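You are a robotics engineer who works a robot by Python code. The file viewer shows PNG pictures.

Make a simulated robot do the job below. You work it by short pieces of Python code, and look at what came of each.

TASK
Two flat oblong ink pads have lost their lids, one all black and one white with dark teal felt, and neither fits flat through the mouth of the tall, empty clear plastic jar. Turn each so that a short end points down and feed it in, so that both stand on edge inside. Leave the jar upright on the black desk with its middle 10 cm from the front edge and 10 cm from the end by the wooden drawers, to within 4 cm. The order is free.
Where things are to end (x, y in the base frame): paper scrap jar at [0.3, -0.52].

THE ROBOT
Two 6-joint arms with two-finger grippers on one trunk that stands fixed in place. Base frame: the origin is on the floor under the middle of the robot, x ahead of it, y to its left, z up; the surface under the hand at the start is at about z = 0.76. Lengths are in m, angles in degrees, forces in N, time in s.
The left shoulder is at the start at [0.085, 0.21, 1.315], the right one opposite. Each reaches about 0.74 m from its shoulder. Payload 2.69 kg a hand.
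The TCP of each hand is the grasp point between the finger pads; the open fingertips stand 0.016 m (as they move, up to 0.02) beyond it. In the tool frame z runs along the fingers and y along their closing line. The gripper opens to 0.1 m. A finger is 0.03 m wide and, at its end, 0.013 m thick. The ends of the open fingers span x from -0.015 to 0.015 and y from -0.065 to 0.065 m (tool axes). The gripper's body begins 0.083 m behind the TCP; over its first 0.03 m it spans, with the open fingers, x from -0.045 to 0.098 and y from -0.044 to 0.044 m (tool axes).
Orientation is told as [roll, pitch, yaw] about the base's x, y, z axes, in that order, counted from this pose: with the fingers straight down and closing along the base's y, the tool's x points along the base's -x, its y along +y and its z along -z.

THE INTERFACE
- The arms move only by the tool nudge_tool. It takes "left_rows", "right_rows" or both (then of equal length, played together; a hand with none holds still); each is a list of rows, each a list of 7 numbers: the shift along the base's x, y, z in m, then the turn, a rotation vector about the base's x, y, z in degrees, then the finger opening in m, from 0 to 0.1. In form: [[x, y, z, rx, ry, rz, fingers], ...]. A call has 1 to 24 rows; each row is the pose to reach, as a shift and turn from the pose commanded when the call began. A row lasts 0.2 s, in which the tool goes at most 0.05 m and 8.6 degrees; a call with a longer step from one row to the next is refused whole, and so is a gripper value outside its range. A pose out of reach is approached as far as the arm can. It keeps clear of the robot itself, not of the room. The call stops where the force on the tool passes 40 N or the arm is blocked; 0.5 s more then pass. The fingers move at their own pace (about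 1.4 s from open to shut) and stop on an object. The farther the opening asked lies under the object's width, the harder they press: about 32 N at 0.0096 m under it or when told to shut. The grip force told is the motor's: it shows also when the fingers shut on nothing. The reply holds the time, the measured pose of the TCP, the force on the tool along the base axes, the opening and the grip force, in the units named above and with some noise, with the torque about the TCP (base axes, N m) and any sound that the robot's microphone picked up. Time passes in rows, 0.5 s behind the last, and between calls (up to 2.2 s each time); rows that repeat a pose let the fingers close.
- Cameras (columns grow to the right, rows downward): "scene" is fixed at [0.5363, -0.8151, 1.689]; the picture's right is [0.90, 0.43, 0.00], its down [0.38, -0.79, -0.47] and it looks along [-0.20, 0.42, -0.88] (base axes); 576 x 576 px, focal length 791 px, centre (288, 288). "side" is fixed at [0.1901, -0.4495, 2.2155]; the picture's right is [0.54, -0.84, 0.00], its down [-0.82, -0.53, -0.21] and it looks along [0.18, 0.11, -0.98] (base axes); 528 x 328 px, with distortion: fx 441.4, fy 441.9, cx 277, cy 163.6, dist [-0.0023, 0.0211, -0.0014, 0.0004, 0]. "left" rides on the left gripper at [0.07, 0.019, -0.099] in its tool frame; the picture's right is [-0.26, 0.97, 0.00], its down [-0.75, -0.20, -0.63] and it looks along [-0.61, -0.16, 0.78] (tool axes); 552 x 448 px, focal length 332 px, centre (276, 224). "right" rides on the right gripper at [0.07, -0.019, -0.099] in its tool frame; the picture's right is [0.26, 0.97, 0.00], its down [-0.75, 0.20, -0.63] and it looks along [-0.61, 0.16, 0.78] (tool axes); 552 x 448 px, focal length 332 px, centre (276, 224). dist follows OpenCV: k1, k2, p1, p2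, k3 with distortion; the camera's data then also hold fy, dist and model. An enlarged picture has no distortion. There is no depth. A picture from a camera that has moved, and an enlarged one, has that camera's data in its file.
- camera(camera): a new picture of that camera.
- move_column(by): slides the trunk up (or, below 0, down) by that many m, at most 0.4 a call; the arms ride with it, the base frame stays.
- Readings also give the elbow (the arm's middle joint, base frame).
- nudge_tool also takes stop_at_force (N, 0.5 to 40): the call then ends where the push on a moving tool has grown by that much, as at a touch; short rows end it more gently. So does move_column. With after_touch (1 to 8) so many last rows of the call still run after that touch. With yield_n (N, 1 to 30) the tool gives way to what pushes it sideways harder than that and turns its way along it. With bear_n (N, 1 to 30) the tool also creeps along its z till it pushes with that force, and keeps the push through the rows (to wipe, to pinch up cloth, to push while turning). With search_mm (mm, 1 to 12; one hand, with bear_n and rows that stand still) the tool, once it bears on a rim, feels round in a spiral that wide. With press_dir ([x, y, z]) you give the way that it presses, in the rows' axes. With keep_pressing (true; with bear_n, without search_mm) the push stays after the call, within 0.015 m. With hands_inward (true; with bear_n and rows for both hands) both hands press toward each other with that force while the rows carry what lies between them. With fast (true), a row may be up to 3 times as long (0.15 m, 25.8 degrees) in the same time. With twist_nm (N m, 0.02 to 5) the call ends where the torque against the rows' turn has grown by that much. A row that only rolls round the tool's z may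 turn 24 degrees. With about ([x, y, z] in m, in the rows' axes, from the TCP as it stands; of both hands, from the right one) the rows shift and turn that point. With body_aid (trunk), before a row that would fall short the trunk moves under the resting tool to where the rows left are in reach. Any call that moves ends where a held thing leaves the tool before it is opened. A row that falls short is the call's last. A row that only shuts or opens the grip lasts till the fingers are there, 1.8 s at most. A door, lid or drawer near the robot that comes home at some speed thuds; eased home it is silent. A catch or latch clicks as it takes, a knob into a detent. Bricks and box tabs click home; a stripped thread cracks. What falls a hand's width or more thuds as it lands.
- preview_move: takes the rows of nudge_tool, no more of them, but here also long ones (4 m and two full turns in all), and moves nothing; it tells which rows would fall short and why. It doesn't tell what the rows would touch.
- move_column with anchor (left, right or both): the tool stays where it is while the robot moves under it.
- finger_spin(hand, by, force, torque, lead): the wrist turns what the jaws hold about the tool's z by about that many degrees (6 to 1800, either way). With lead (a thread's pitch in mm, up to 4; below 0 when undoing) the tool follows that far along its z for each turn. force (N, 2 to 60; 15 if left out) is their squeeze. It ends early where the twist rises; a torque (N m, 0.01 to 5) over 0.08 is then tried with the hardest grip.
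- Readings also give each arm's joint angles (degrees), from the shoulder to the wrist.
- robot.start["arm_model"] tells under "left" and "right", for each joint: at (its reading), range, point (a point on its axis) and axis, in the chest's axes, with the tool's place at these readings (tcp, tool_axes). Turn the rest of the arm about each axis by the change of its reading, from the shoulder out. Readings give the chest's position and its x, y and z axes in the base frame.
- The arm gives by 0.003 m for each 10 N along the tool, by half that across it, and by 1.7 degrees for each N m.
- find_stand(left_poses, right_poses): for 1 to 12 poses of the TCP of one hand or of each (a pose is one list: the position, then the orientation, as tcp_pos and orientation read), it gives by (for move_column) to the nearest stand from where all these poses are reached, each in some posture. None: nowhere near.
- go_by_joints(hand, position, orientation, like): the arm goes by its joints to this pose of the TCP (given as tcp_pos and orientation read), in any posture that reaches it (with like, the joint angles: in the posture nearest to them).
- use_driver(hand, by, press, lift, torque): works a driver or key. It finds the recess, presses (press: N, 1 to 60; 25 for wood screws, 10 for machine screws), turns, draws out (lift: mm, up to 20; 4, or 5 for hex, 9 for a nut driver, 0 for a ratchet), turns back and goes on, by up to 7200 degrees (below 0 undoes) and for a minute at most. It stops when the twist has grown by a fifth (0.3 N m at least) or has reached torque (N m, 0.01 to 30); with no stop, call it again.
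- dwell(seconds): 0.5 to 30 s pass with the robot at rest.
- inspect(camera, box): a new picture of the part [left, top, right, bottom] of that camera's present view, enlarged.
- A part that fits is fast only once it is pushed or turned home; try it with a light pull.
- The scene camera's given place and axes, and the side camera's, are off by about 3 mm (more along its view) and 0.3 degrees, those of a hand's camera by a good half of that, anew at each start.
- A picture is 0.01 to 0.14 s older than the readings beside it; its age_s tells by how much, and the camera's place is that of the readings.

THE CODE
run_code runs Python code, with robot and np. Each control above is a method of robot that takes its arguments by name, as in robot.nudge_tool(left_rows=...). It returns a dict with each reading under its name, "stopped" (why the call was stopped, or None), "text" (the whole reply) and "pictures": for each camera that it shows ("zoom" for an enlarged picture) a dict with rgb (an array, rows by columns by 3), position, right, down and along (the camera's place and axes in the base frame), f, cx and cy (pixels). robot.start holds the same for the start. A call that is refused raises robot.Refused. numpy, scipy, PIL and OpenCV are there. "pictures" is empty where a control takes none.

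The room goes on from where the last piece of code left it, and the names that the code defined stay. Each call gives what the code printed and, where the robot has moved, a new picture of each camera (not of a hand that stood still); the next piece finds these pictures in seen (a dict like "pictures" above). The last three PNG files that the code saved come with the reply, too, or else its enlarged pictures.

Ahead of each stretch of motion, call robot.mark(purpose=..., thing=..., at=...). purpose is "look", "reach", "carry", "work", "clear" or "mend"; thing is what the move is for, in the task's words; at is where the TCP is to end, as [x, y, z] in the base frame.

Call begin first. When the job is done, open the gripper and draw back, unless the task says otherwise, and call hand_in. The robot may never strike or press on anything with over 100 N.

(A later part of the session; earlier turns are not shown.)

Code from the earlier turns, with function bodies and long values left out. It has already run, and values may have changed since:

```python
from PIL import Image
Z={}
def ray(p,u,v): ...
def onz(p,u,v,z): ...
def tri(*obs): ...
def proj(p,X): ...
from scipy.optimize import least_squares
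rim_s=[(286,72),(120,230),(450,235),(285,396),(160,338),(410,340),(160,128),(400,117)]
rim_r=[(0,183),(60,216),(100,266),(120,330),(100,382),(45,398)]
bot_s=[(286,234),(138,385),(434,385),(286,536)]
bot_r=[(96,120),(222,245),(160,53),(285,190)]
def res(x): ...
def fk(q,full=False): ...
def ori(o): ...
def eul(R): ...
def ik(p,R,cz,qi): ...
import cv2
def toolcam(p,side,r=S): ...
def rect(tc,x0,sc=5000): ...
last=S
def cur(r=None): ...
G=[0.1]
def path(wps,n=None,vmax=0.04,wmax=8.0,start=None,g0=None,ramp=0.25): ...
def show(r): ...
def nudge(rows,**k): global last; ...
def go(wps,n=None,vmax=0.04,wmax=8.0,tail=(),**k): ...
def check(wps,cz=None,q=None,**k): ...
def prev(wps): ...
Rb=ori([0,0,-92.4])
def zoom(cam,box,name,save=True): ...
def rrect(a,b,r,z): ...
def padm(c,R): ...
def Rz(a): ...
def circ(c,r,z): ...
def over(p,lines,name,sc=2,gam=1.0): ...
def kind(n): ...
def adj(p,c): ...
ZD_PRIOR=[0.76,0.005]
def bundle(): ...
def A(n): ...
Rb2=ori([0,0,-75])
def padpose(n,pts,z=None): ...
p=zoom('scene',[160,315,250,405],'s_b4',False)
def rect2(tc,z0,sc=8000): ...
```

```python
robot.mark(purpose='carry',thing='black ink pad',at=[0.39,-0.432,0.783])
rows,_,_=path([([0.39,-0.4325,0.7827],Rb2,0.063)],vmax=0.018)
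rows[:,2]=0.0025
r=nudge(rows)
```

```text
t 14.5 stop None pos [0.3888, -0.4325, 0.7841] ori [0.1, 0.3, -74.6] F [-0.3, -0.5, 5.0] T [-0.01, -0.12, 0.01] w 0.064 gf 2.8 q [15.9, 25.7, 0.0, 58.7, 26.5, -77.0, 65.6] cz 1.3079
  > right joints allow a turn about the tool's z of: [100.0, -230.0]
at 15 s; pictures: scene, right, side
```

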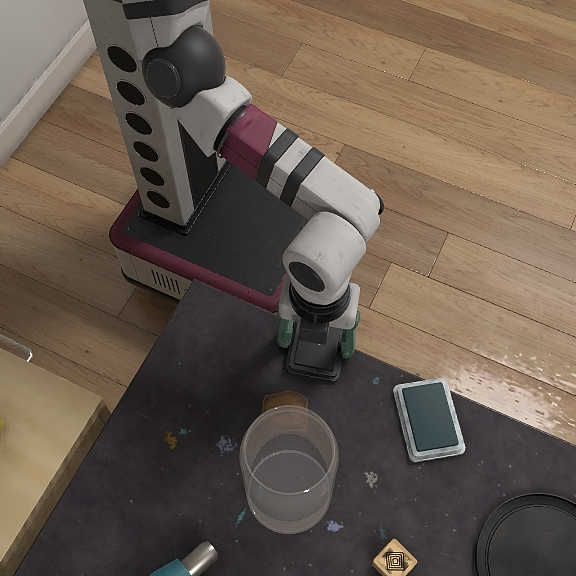

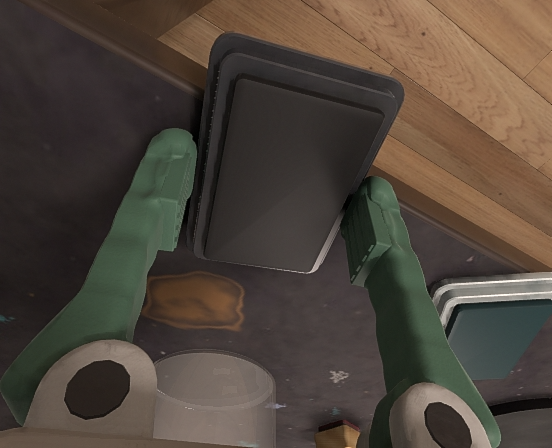

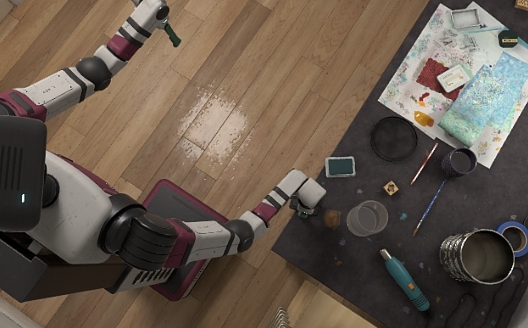

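```python
ZD_PRIOR[:]=[0.760,0.0005]
C,zd,zf,X=bundle()
Z['H5']=seen['right']
Image.fromarray(rect2(toolcam(A('H5'),'right',last),0.024)).save('c.png')
print('edge',[onz(A('H5'),u,v,zd) for u,v in [(30,0),(196,90),(400,209),(520,272)]])
print('edge outer',[onz(A('H5'),u,v,zd) for u,v in [(95,0),(204,66),(400,193),(535,272)]])
c=padpose('H5',[(237,73),(385,110),(313,270),(204,257)]);print(c.mean(0),np.degrees(np.arctan2(*(c[1]+c[0]-c[2]-c[3])[[1,0]])))
def fitcirc(obs,x0):
    def res(x): return np.array([np.linalg.norm(onz(A(n),u,v,x[2])[:2]-x[:2])-x[3] for n,pts in obs for u,v in pts])
    o=least_squares(res,x0);print(o.x,np.abs(o.fun).max());return o.x
rim=fitcirc([('s_jar',rim_s),('r_jar',rim_r),('d_jar2',[(291,52),(387,148),(291,243),(196,146)])],[0.44,-0.61,0.93,0.045])
bot=fitcirc([('s_jar',bot_s),('r_jar',bot_r),('r_jar2',[(420,71),(509,125),(420,212)])],[0.44,-0.61,0.76,0.048])
def jarm(c,dz=0): return [circ(c,rim[3],rim[2]+dz),circ(c,rim[3]-.002,rim[2]+dz),circ(c,.0495,rim[2]-0.02+dz),circ(c,bot[3],0.761+dz)]
over(A('s_jar'),jarm(rim),'a');over(A('r_jar'),jarm(rim),'b')
```

```text
[[-0.0002  0.0002 -0.006  -0.0022 -0.0024  0.0004]
 [-0.0003  0.0003 -0.0009 -0.0018 -0.0014  0.0011]
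 [-0.0008 -0.0006 -0.0034  0.0014 -0.0006  0.0018]] zd,zf [0.7599 0.7755] rms 0.5366792913409071
edge [array([ 0.2887, -0.416 ,  0.7599]), array([ 0.3445, -0.4155,  0.7599]), array([ 0.4483, -0.4182,  0.7599]), array([ 0.5367, -0.417 ,  0.7599])]
edge outer [array([ 0.3065, -0.4056,  0.7599]), array([ 0.3439, -0.4063,  0.7599]), array([ 0.4419, -0.4114,  0.7599]), array([ 0.5439, -0.4128,  0.7599])]
[[ 0.3545 -0.3983  0.7755]
 [ 0.4028 -0.3837  0.7755]
 [ 0.4256 -0.4603  0.7755]
 [ 0.3766 -0.4785  0.7755]]
[ 0.3899 -0.4302  0.7755] 105.99409686556974
[ 0.4389 -0.6159  0.9329  0.0452] 0.0014358880852092665
[ 0.439  -0.616   0.7634  0.0487] 0.001023948814923667
at 15 s; pictures: c.png, a.png, b.png
```

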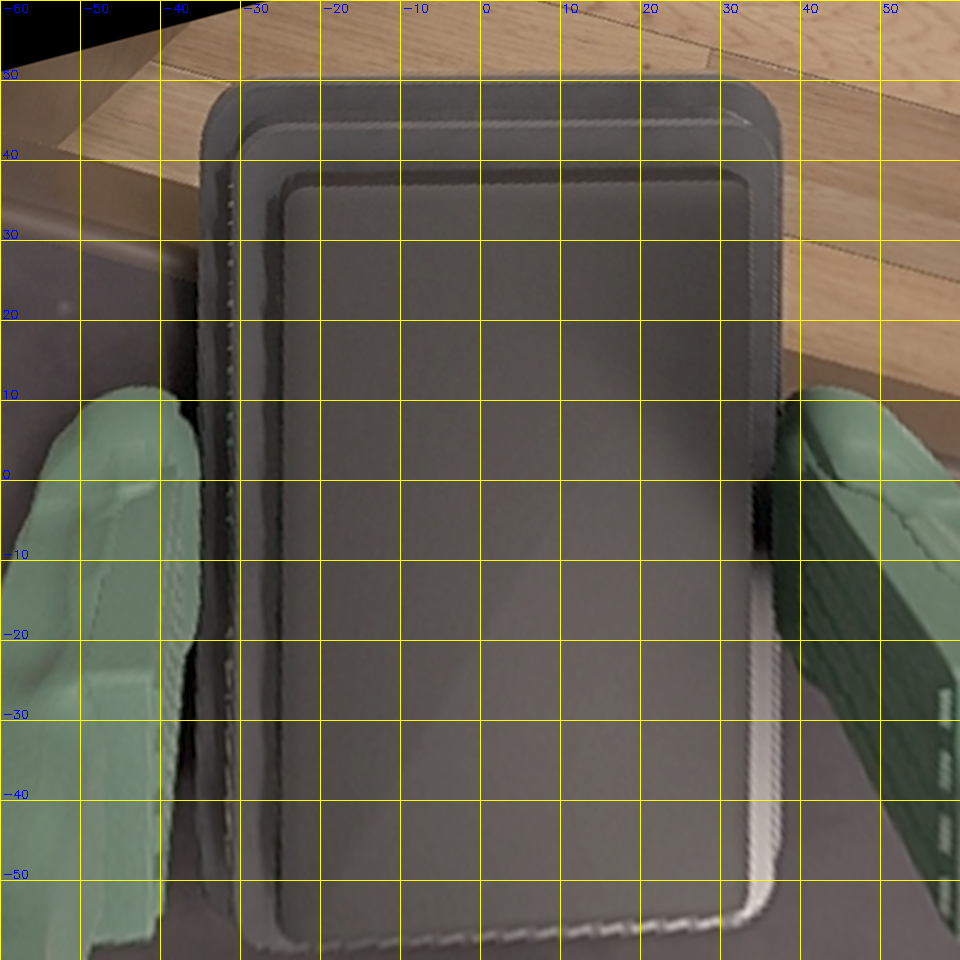

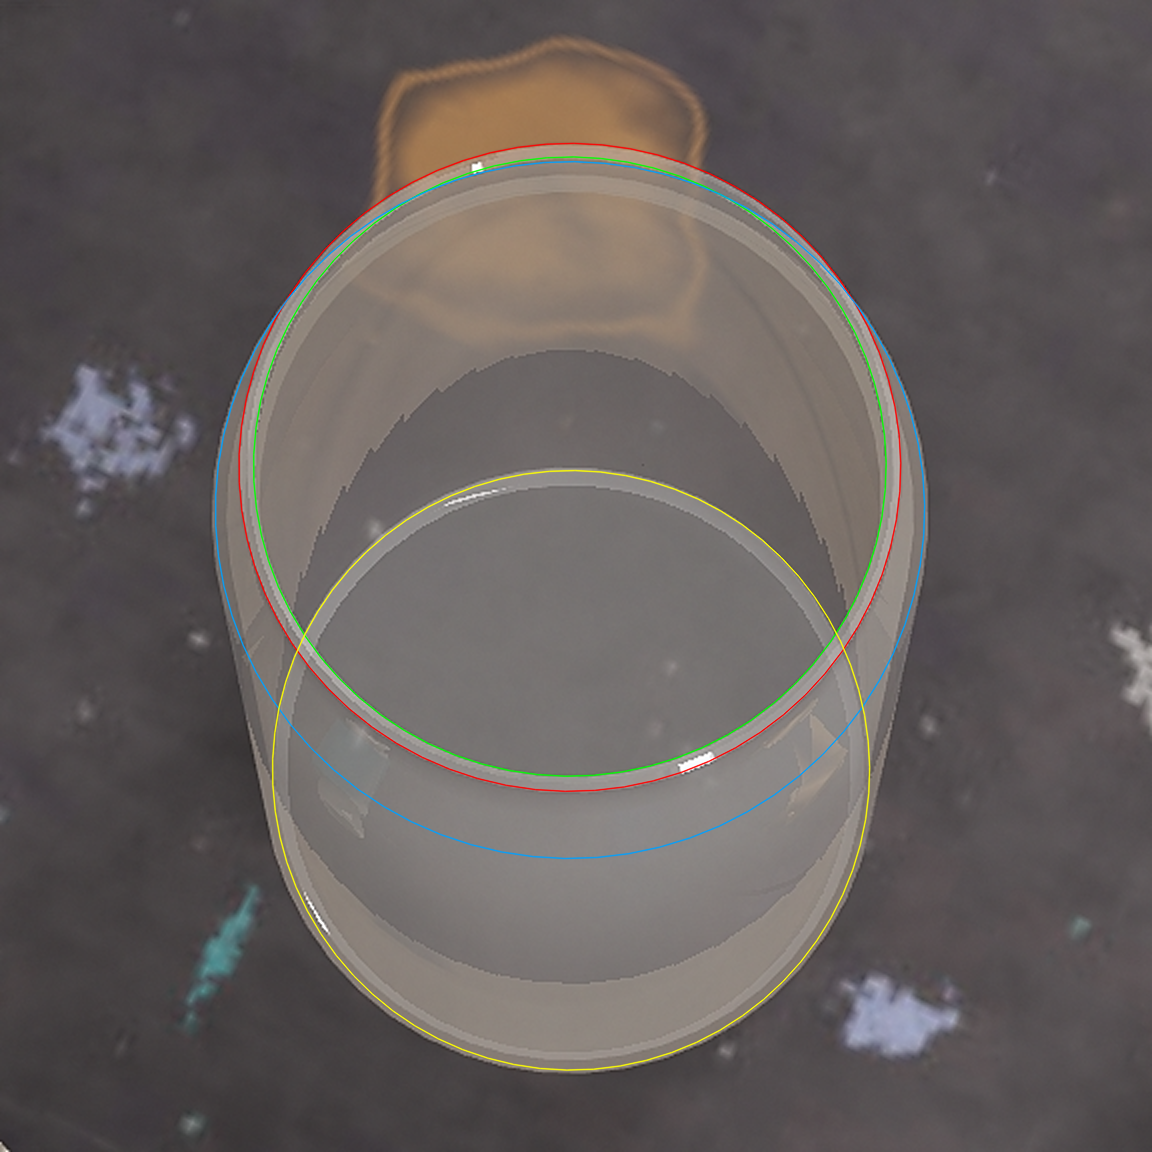

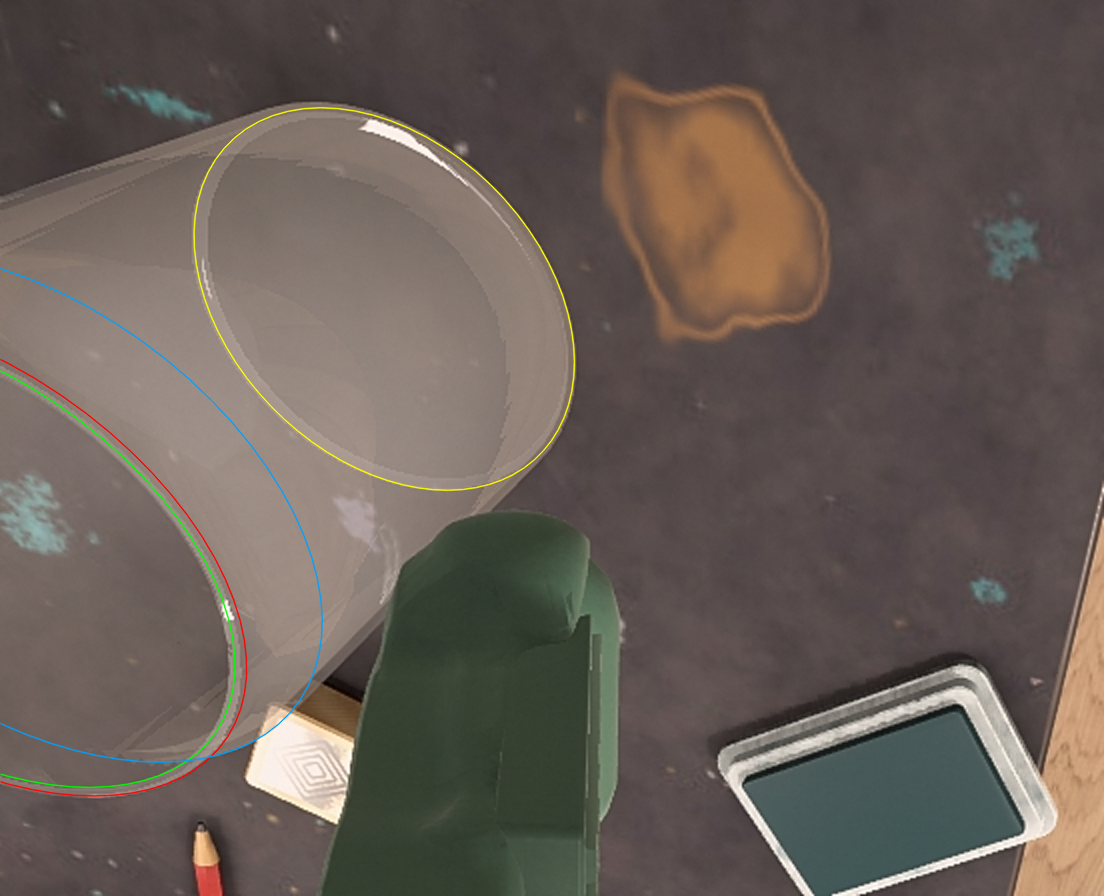

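```python
BLK=(np.array([0.3899,-0.4305]),106.0)
Rj=ori([0,-13,-47]); pj=np.array([0.439,-0.616,0.929])
pre=pj-0.042*Rj[:,2]
wps=[([0.391,-0.44,0.85],ori([0,-2,-73]),0.09),([0.405,-0.505,0.958],ori([0,-9,-58]),0.1),(pre,Rj,0.1)]
G[0]=0.076
rows,q=check(wps,vmax=0.04)
rows=np.vstack([[0,0,0,0,0,0,0.076],rows])
print(robot.preview_move(right_rows=rows.tolist())['text'])
robot.mark(purpose='reach',thing='clear plastic jar',at=pj.tolist())
r=nudge(rows)
```

```text
[ 0.389 -0.433  0.792] [  0.   0. -74.] 0.078 [ 15.  26.   0.  62.  26. -79.  67.] 0.0
[ 0.39  -0.435  0.817] [  0.  -1. -74.] 0.083 [ 13.  28.   0.  70.  27. -85.  69.] 0.0
[ 0.391 -0.441  0.855] [  0.  -2. -72.] 0.09 [ 11.  31.   0.  80.  28. -92.  71.] 0.0
[ 0.394 -0.455  0.896] [  0.  -4. -68.] 0.094 [ 10.  36.   0.  88.  32. -97.  69.] 0.0
[ 0.399 -0.477  0.935] [  0.  -7. -63.] 0.097 [ 11.  42.   0.  93.  36. -99.  67.] 0.0
[ 0.405 -0.503  0.957] [  0.  -9. -58.] 0.1 [ 11.  47.   0.  92.  40. -98.  62.] 0.0
[ 0.412 -0.534  0.964] [  0. -10. -54.] 0.1 [ 13.  50.   0.  85.  41. -93.  54.] 0.0
[ 0.423 -0.573  0.969] [  0. -12. -50.] 0.1 [ 18.  52.   0.  74.  43. -88.  42.] 0.0
[ 0.43 -0.6   0.97] [  0. -13. -48.] 0.1 [ 22.  53.   0.  63.  42. -84.  33.] 0.0
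[ 0.433 -0.609  0.97 ] [  0. -13. -47.] 0.1 [ 24.  53.   0.  59.  42. -82.  30.] 0.0
every row is in reach
t 18.4 stop None pos [0.4328, -0.6087, 0.97] ori [-0.2, -12.9, -47.5] F [0.2, -1.2, -0.6] T [0.03, -0.01, 0.01] w 0.1002 gf 0.0 q [24.5, 52.7, 0.0, 58.9, 41.5, -82.7, 30.5] cz 1.308
  > right joints allow a turn about the tool's z of: [140.0, -200.0]
at 18 s; pictures: scene, right, side
```

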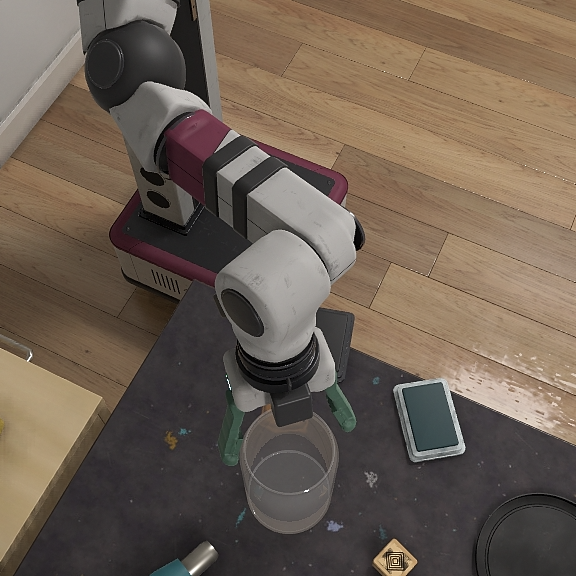

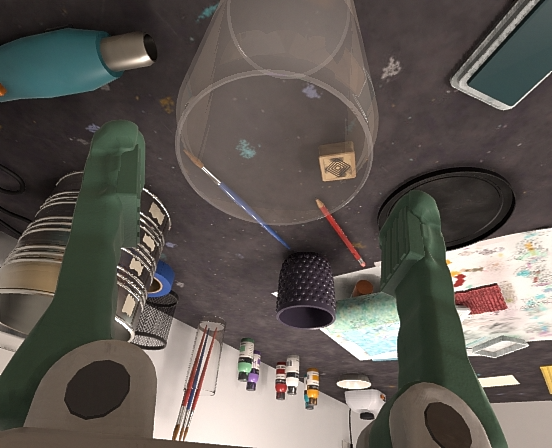

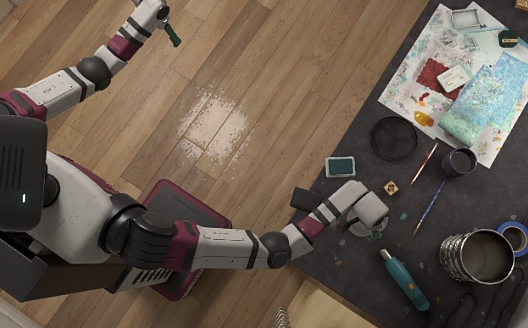

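```python
p=zoom('right',[160,45,395,240],'r_j3',False)
over(A('r_j3'),jarm(rim),'b');over(A('r_j3'),[],'a')
```

```text
at 18 s; pictures: b.png, a.png
```

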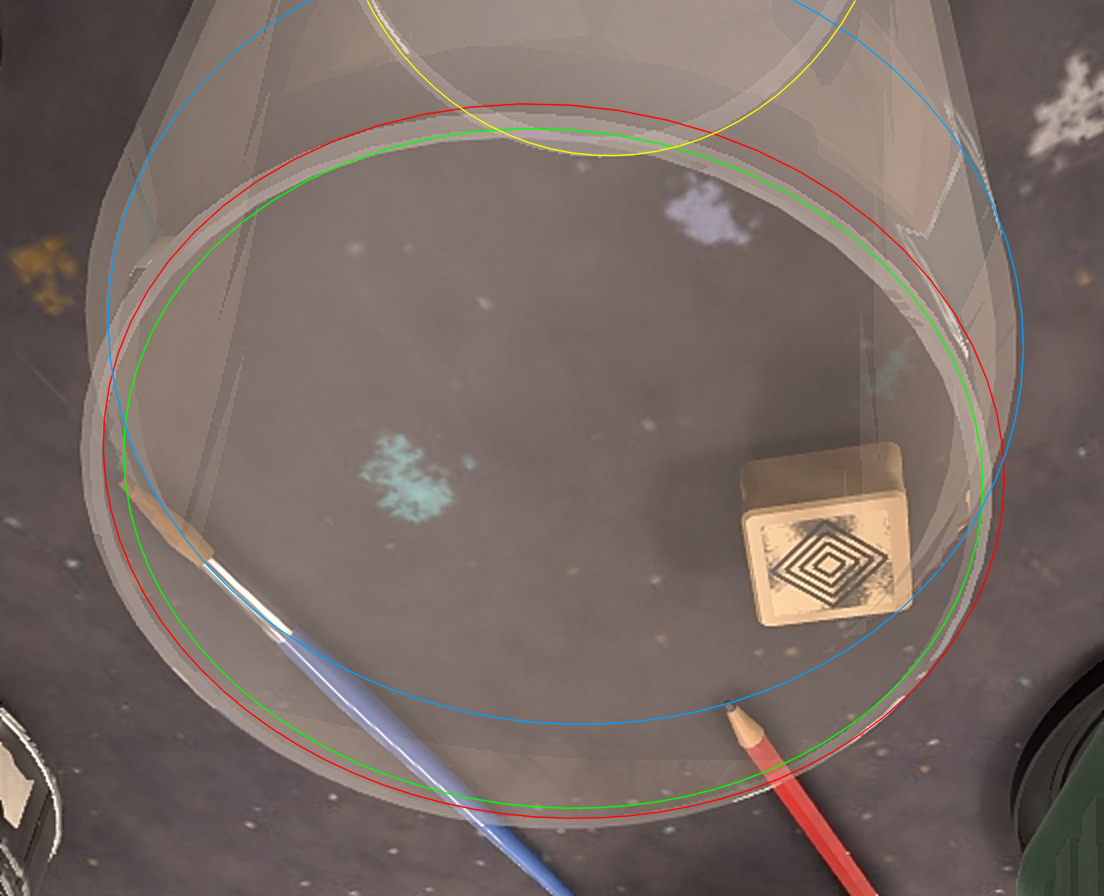

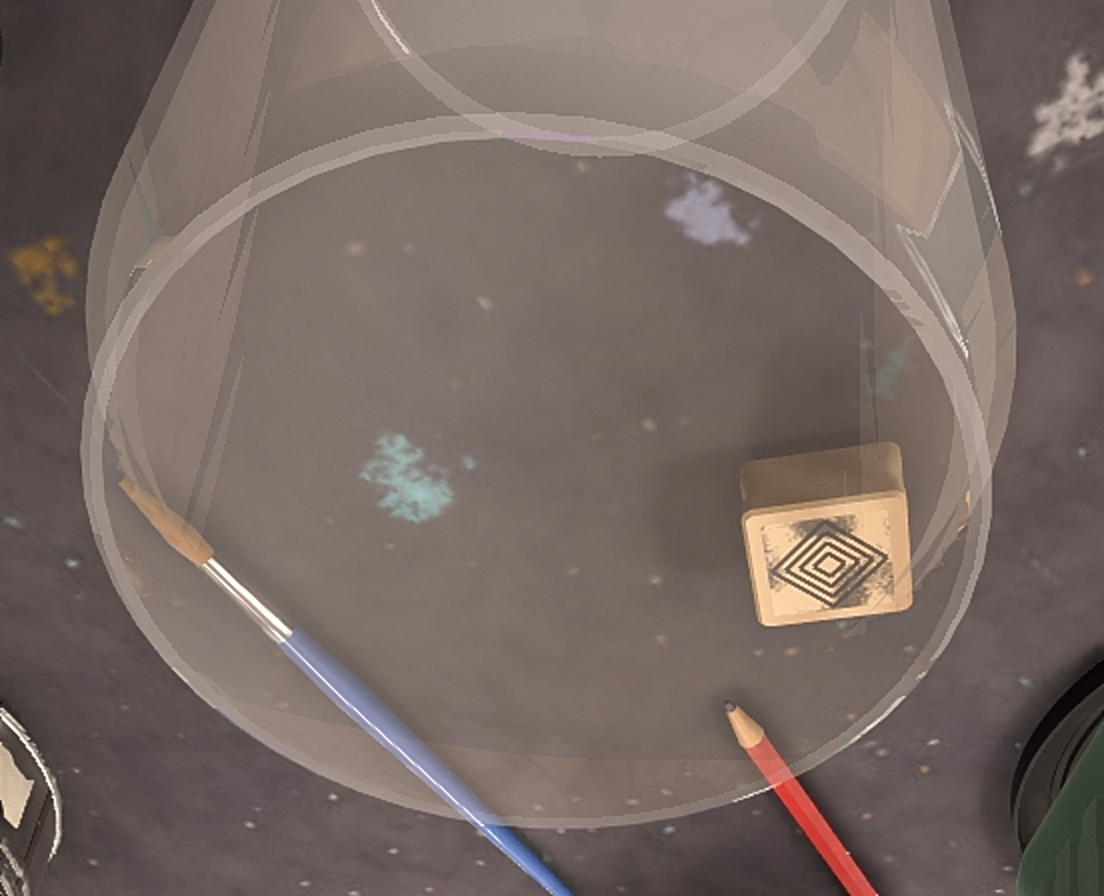

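```python
rim_h=[(260,56),(40.5,226),(496,243),(285,414),(90,118),(420,112),(108,354),(452,353)]
def fitc(n,pts,r=0.0452,z=None):
    def res(x): return np.array([np.linalg.norm(onz(A(n),u,v,z or x[2])[:2]-x[:2])-r for u,v in pts])
    o=least_squares(res,np.r_[onz(A(n),*np.mean(pts,0),0.933)]);print(n,o.x,np.abs(o.fun).max());return o.x
h=fitc('r_j3',rim_h)
pj=np.r_[0.6*h[:2]+0.4*rim[:2],0.928]+0.002*np.r_[Rj[:2,2]/np.linalg.norm(Rj[:2,2]),0]*0
print(pj)
robot.mark(purpose='reach',thing='clear plastic jar',at=pj.round(4).tolist())
r=go([(pj,Rj,0.1)],n=5,stop_at_force=3)
if not r['stopped']:
    r=nudge(np.array([[0,0,0,0,0,0,0.085]]))
```

```text
r_j3 [ 0.4382 -0.6169  0.9349] 0.0005345345748681771
[ 0.4385 -0.6165  0.928 ]
t 20.7 stop None pos [0.4379, -0.6154, 0.9264] ori [-0.3, -12.8, -46.5] F [-0.2, -0.1, -0.1] T [0.0, 0.0, 0.03] w 0.1002 gf 0.1 q [32.2, 47.9, 0.0, 38.5, 37.4, -71.7, 20.4] cz 1.308
  > right joints allow a turn about the tool's z of: [150.0, -190.0]
t 21.7 stop None pos [0.4378, -0.6175, 0.9258] ori [-0.4, -12.9, -46.5] F [-0.8, -0.9, 0.9] T [-0.06, 0.05, 0.0] w 0.0966 gf 31.6 q [32.4, 47.9, 0.0, 38.1, 37.3, -71.6, 20.2] cz 1.308
  > right joints allow a turn about the tool's z of: [150.0, -190.0]
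at 22 s; pictures: scene, right, side
```

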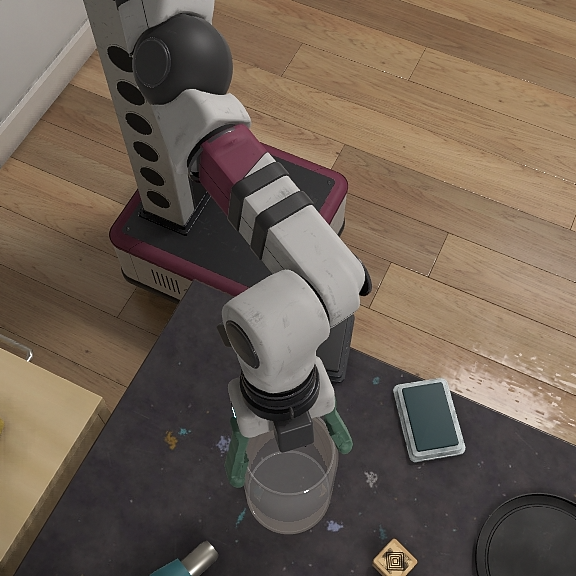

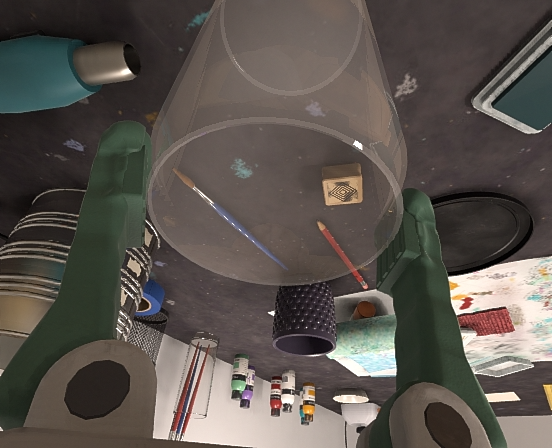

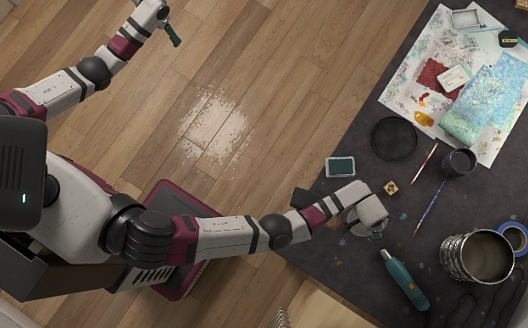

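```python
Z['H7']=seen['right']
robot.mark(purpose='carry',thing='clear plastic jar',at=[0.30,-0.52,0.926])
G[0]=0.090
r=go([([0.4365,-0.6162,0.936],Rj,0.090),([0.37,-0.570,0.939],Rj,0.090),([0.2995,-0.5205,0.935],Rj,0.090)],vmax=0.016)
```

```text
t 24.9 stop None pos [0.3003, -0.5194, 0.9354] ori [0.3, -12.9, -47.1] F [-0.6, 0.2, 0.2] T [-0.01, -0.02, -0.01] w 0.0966 gf 19.6 q [-18.6, 60.0, 0.0, 110.9, 45.6, -76.4, 61.7] cz 1.308
  > right joints allow a turn about the tool's z of: [110.0, -230.0]
at 25 s; pictures: scene, right, side
```

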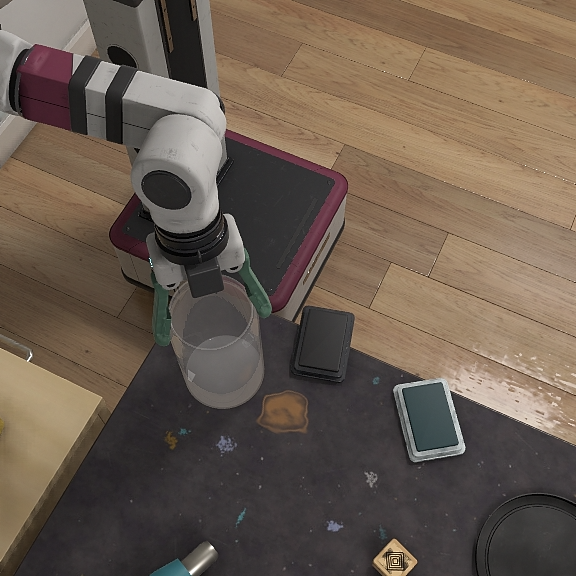

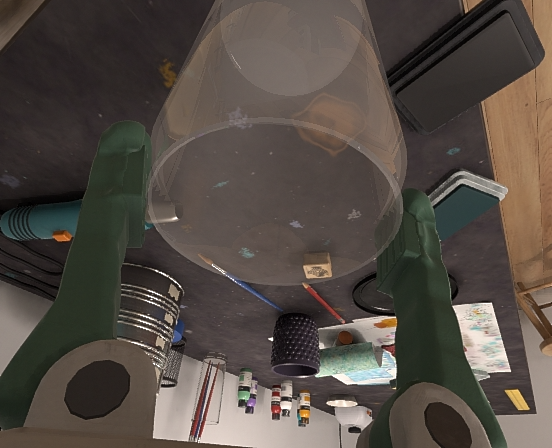

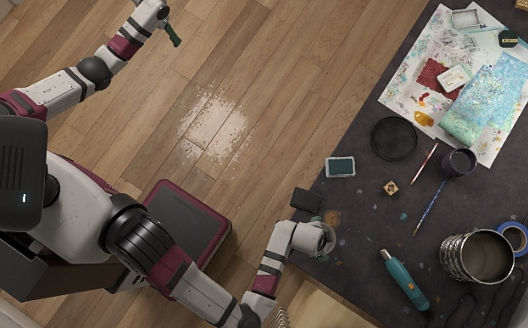

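```python
r=nudge(np.array([[0,0,-0.004,0,0,0,0.09],[0,0,-0.0075,0,0,0,0.09],[0,0,-0.0095,0,0,0,0.09],[0,0,-0.0105,0,0,0,0.09]]),stop_at_force=2.5)
robot.mark(purpose='clear',thing='clear plastic jar',at=[0.297,-0.513,0.968])
r=nudge(np.array([[0,0,0,0,0,0,0.1]]))
```

```text
t 26.3 stop stopped in row 4 (right hand): the force on the tool changed by as much as was asked; the commanded pose now lies on the row's line, as far along as the tool got pos [0.3005, -0.5209, 0.9275] ori [0.3, -13.0, -46.9] F [-0.2, 0.7, 0.6] T [0.0, 0.03, 0.01] w 0.0966 gf 19.3 q [-17.6, 57.7, 0.0, 109.3, 44.0, -76.9, 60.0] cz 1.308
  > right joints allow a turn about the tool's z of: [110.0, -230.0]
  > stopped in row 4 (right hand): the force on the tool changed by as much as was asked; the commanded pose now lies on the row's line, as far along as the tool got
t 26.8 stop None pos [0.3, -0.5197, 0.9262] ori [0.2, -13.0, -47.1] F [0.5, 0.0, 0.0] T [0.01, -0.01, -0.02] w 0.0998 gf 0.1 q [-17.8, 57.8, 0.0, 109.3, 44.1, -76.7, 60.1] cz 1.308
  > right joints allow a turn about the tool's z of: [110.0, -230.0]
at 27 s; pictures: scene, right, side
```

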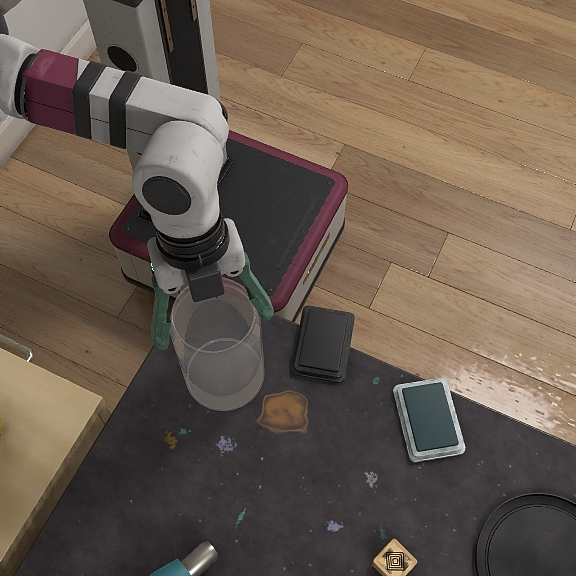

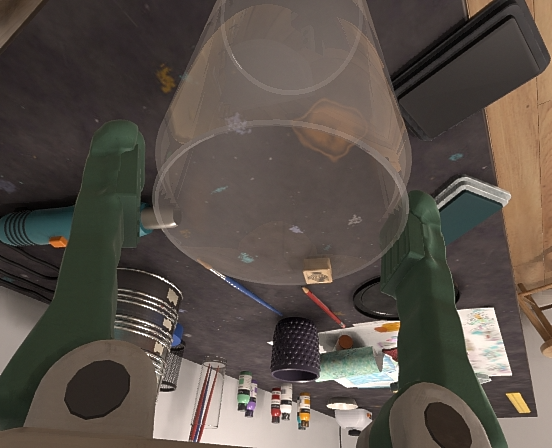

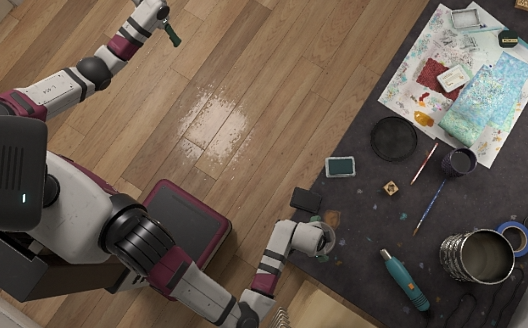

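```python
Z['H9']=seen['right']
WC=X[:4].mean(0);wy=np.degrees(np.arctan2(*(X[0]+X[1]-X[2]-X[3])[[1,0]]));print(WC,wy)
Rw=ori([0,-10,wy-180])
ax=np.array([np.cos(np.radians(wy)),np.sin(np.radians(wy)),0])
pw=np.r_[WC[:2],0.7842]+0.001*ax   # fingertips end 2.5 mm behind the pad's middle
p0=cur()[0]
wps=[(p0-0.025*Rj[:,2]+0.001*Rj[:,1],Rj,0.1),(p0+[0.005,0.008,0.052],Rj,0.1),([0.42,-0.487,0.997],ori([0,-11.5,-51]),0.09),(np.r_[pw[:2],0.998],Rw,0.082)]
rows,q=check(wps,vmax=0.034)
print(robot.preview_move(right_rows=rows.tolist())['text'])
print(ik(pw,Rw,1.118,q))
robot.mark(purpose='reach',thing='white ink pad',at=pw.round(4).tolist())
r=nudge(rows)
if not r['stopped']:
    last=robot.move_column(by=-0.19);show(last)
```

```text
[ 0.5548 -0.4631  0.7755] 124.99118461872517
[ 0.298 -0.518  0.933] [  0. -13. -47.] 0.1 [-19.  59.   0. 111.  45. -77.  61.] 0.0
[ 0.297 -0.514  0.954] [  0. -13. -47.] 0.1 [-21.  65.   0. 115.  48. -76.  66.] 0.0
[ 0.31  -0.51   0.981] [  0. -13. -47.] 0.099 [-19.  71.   0. 118.  53. -77.  70.] 0.0
[ 0.34  -0.503  0.99 ] [  0. -12. -49.] 0.096 [ -9.  65.   0. 115.  52. -87.  68.] 0.0
[ 0.38  -0.495  0.995] [  0. -12. -50.] 0.093 [  3.  56.   0. 108.  47. -97.  64.] 0.0
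[ 0.42  -0.487  0.997] [  0. -12. -51.] 0.09 [  13.   48.    0.   99.   40. -103.   59.] 0.0
[ 0.455 -0.48   0.997] [  0. -11. -52.] 0.088 [  22.   43.    0.   89.   34. -104.   55.] 0.0
[ 0.49  -0.474  0.998] [  0. -11. -53.] 0.086 [  30.   38.    0.   77.   29. -103.   52.] 0.0
[ 0.526 -0.467  0.998] [  0. -10. -54.] 0.084 [ 40.  35.   0.  63.  24. -98.  49.] 0.0
[ 0.547 -0.463  0.998] [  0. -10. -55.] 0.082 [ 46.  33.   0.  51.  21. -94.  47.] 0.0
[ 0.554 -0.462  0.998] [ -0. -10. -55.] 0.082 [ 49.  33.   0.  46.  20. -92.  46.] 0.0
every row is in reach
(array([ 49.1584,  31.2059,   0.    ,  40.1229,  18.9762, -86.1696,  44.8701]), np.float64(4.238482790779595e-15))
t 29.5 stop None pos [0.5542, -0.4621, 0.9998] ori [0.1, -10.1, -55.1] F [-0.7, -0.3, -0.9] T [0.03, -0.01, 0.03] w 0.0831 gf 0.1 q [48.4, 32.3, 0.0, 47.3, 19.9, -92.3, 46.3] cz 1.308
  > right joints allow a turn about the tool's z of: [120.0, -210.0]
t 32.3 stop None pos [0.5543, -0.4615, 0.8099] ori [0.1, -10.2, -55.1] F [-0.6, -0.6, 0.0] T [0.0, 0.0, -0.02] w 0.0831 gf 0.1 q [48.6, 32.5, 0.0, 47.1, 19.9, -92.3, 46.2] cz 1.1179
at 32 s; pictures: scene, right, left, side
```

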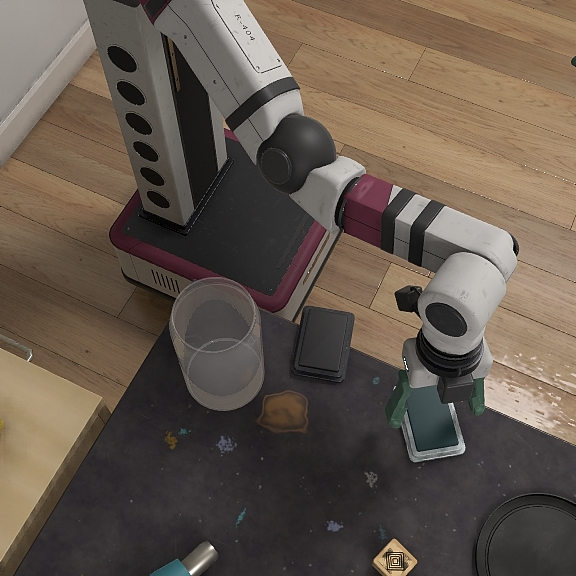

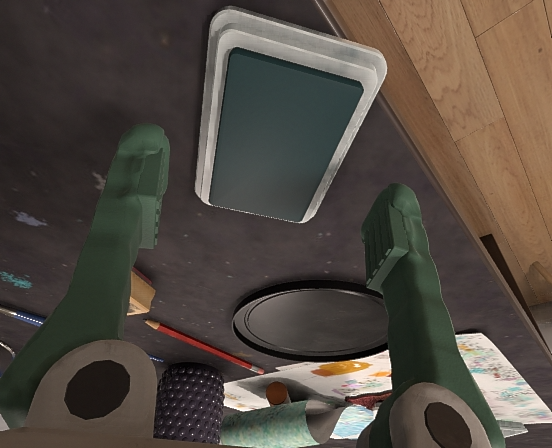

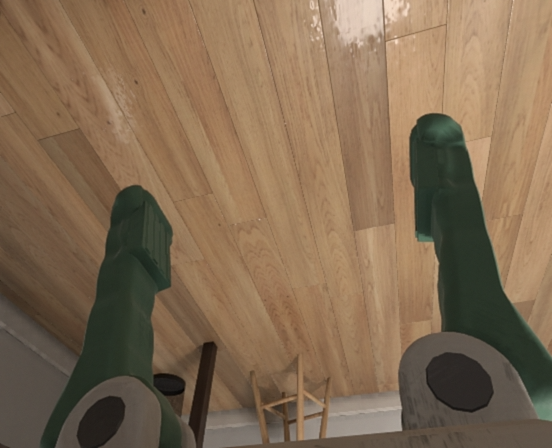

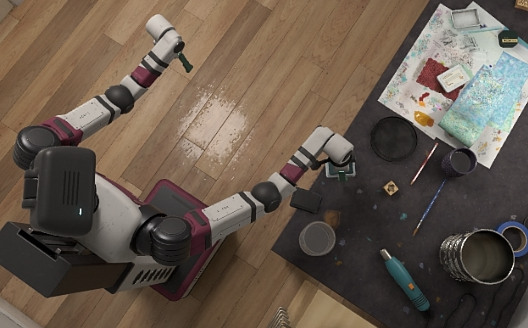

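```python
Z['H10']=seen['right']
c=padpose('H10',[(232,52),(365,87),(303,223),(208,205)]);print(c.mean(0),np.degrees(np.arctan2(*(c[1]+c[0]-c[2]-c[3])[[1,0]])))
over(A('H10'),padm(np.r_[WC[:2],0.76],Rz(wy)),'a')
zoom('scene',[145,270,290,415],'s_j4',False);zoom('side',[290,212,345,267],'d_j4',False)
over(A('s_j4'),jarm([0.301,-0.519]),'b');over(A('d_j4'),jarm([0.301,-0.519]),'c')
```

```text
[[ 0.5117 -0.4454  0.7755]
 [ 0.5522 -0.4157  0.7755]
 [ 0.5997 -0.4802  0.7755]
 [ 0.5576 -0.5113  0.7755]]
[ 0.5553 -0.4631  0.7755] 125.5920819230139
at 32 s; pictures: a.png, b.png, c.png
```

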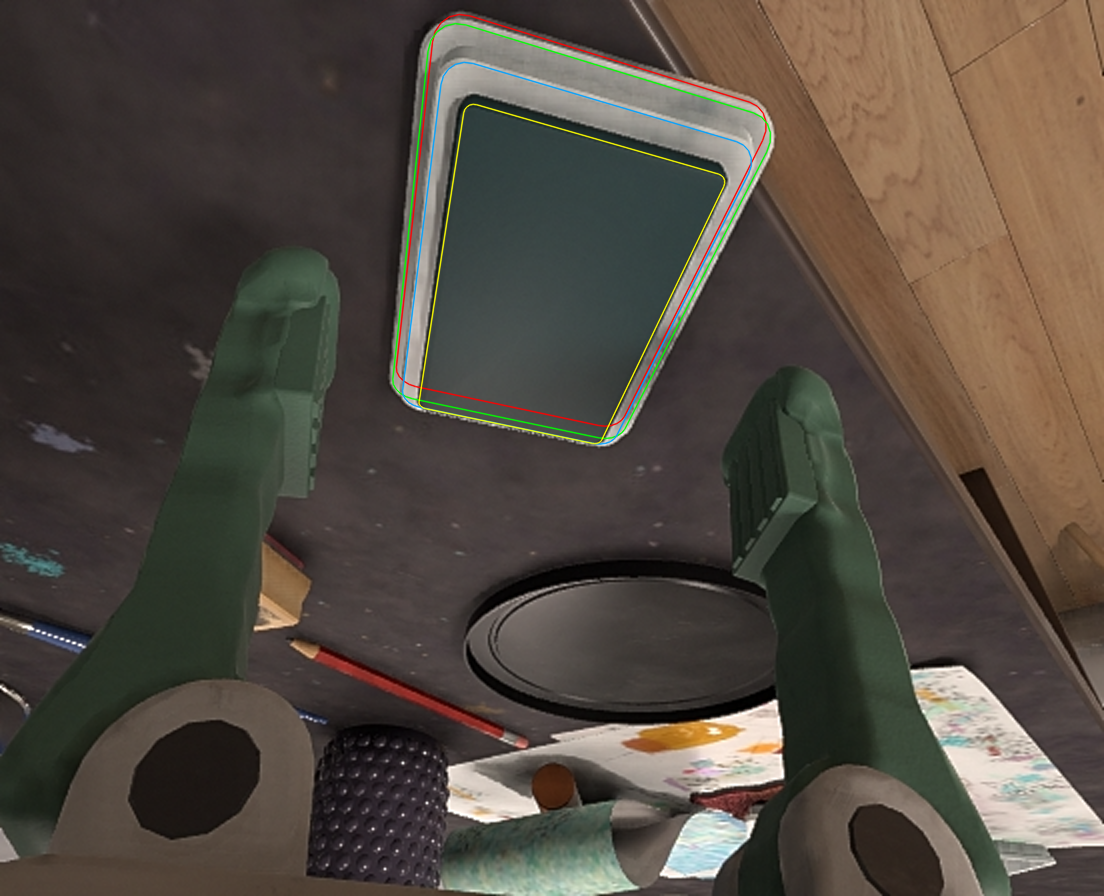

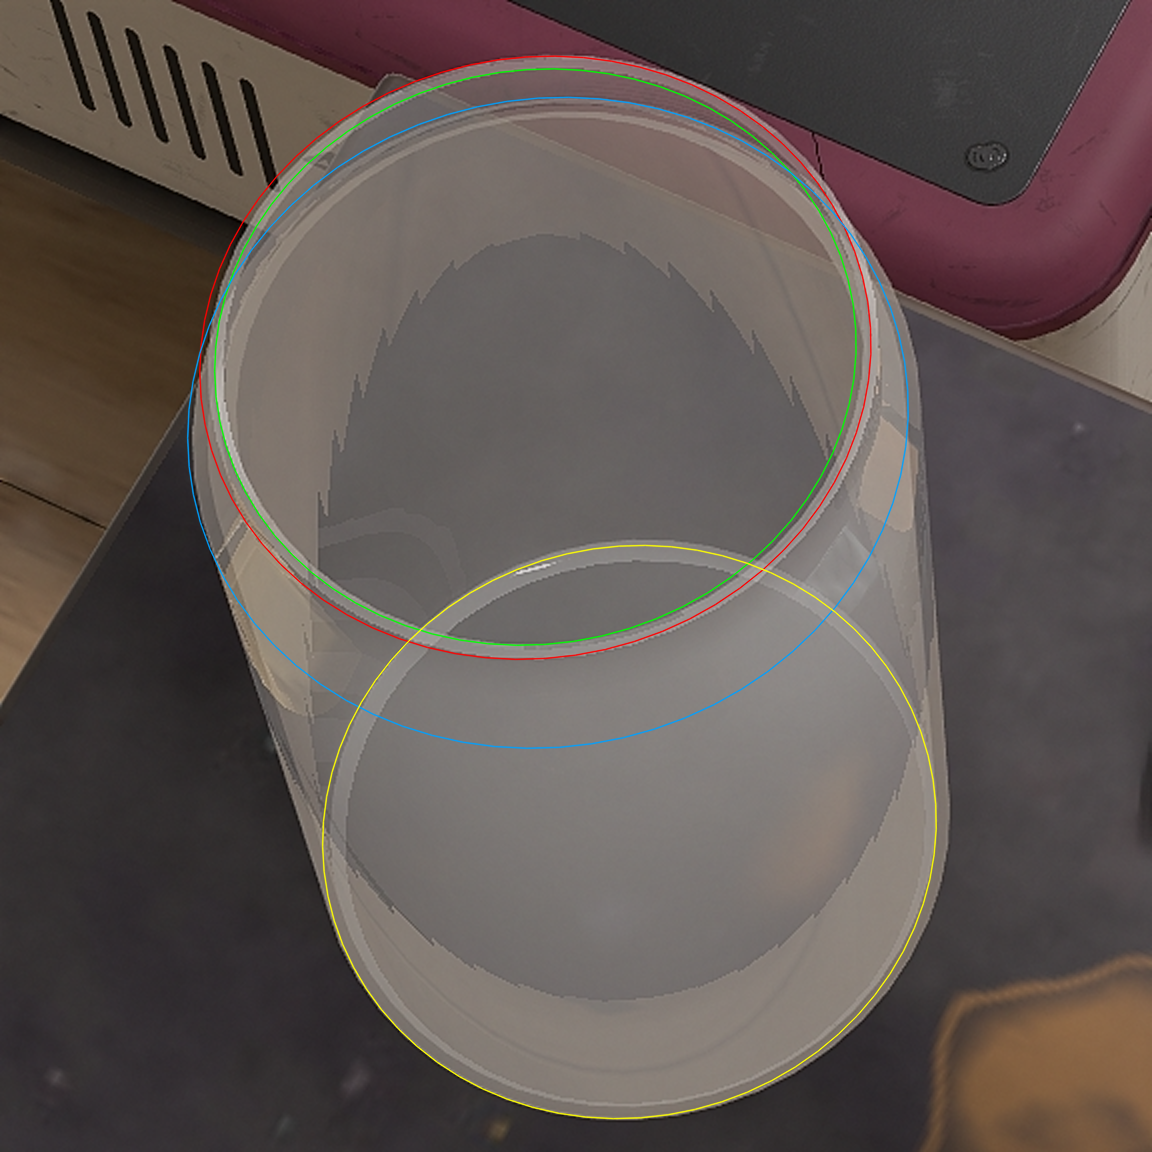

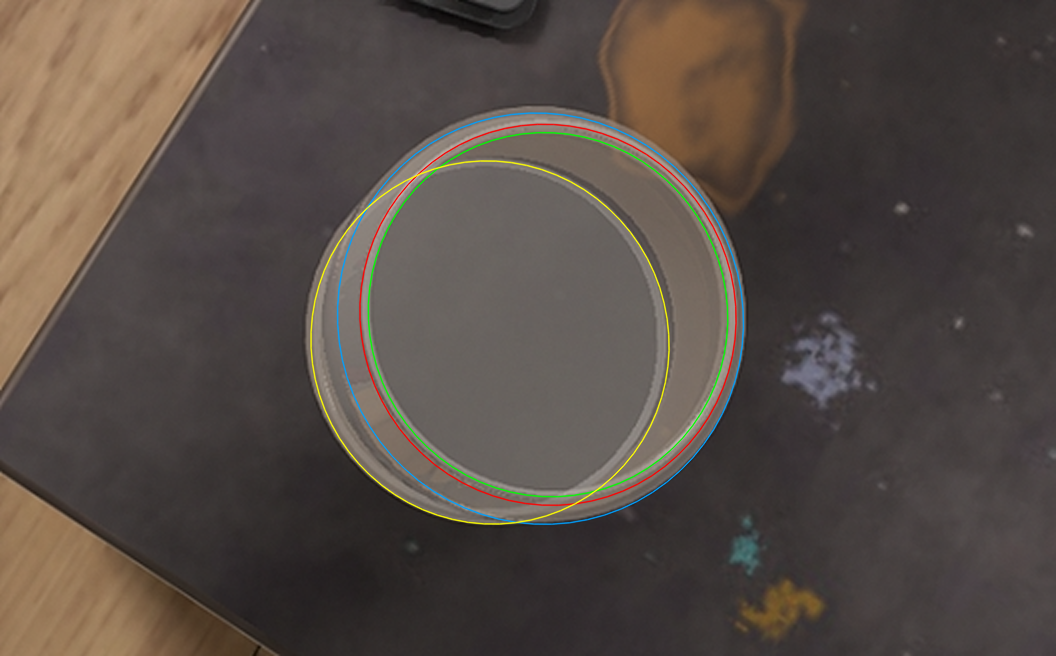

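```python
JAR=np.array([0.302,-0.5185])
r=go([(np.r_[pw[:2],0.7842],Rw,0.077)],n=4,stop_at_force=3)
if not r['stopped']:
    r=nudge(np.array([[0,0,0,0,0,0,0.0635]]))
```

```text
t 34.0 stop None pos [0.5551, -0.4625, 0.784] ori [0.1, -10.0, -55.1] F [-0.5, -0.2, 0.7] T [0.02, -0.01, 0.01] w 0.0765 gf 0.2 q [49.0, 31.1, 0.0, 40.5, 18.9, -86.2, 45.1] cz 1.1179
  > right joints allow a turn about the tool's z of: [120.0, -210.0]
t 35.0 stop None pos [0.5553, -0.4625, 0.7839] ori [0.1, -10.0, -55.1] F [-0.4, -0.2, 0.0] T [0.0, -0.02, 0.02] w 0.0666 gf 7.7 q [49.1, 31.1, 0.0, 40.3, 18.9, -86.1, 45.0] cz 1.1179
  > right joints allow a turn about the tool's z of: [120.0, -210.0]
at 35 s; pictures: scene, right, side
```

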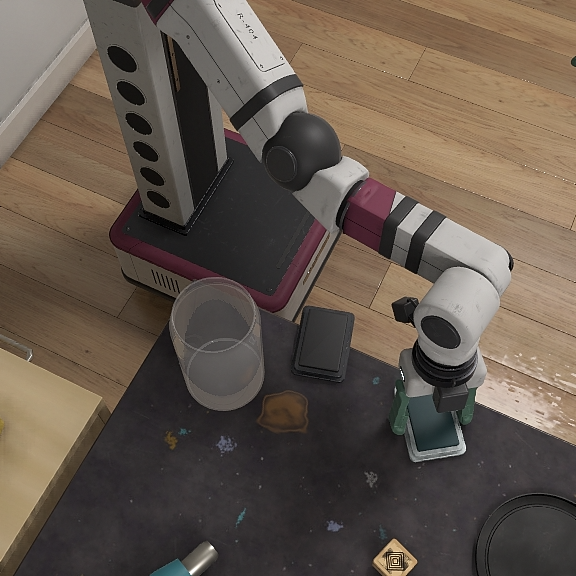

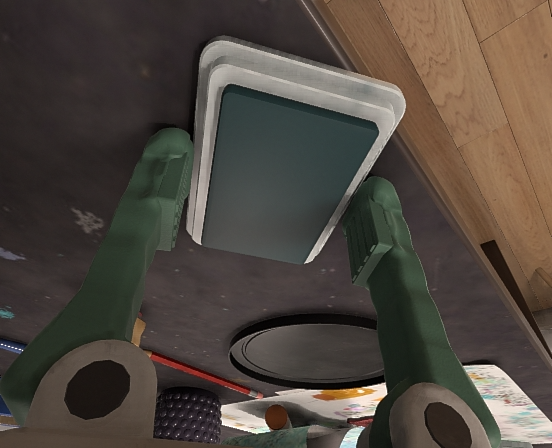

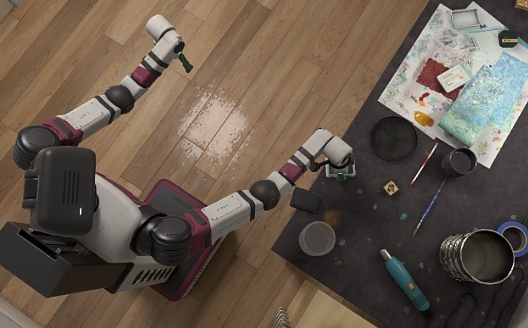

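```python
robot.mark(purpose='carry',thing='white ink pad',at=[0.513,-0.4308,0.784])
Rw2=ori([0,-10,-77])
rows,_,_=path([([0.513,-0.4308,0.784],Rw2,0.0635)],vmax=0.014,wmax=5)
rows[:,2]=0
r=nudge(rows)
```

```text
t 36.6 stop None pos [0.5115, -0.4311, 0.7841] ori [0.0, -9.9, -76.9] F [0.5, 0.5, 0.5] T [-0.03, -0.07, 0.01] w 0.0666 gf 8.0 q [36.9, 28.6, 0.0, 67.0, 17.3, -102.5, 74.5] cz 1.118
  > right joints allow a turn about the tool's z of: [90.0, -240.0]
at 37 s; pictures: scene, right, side
```

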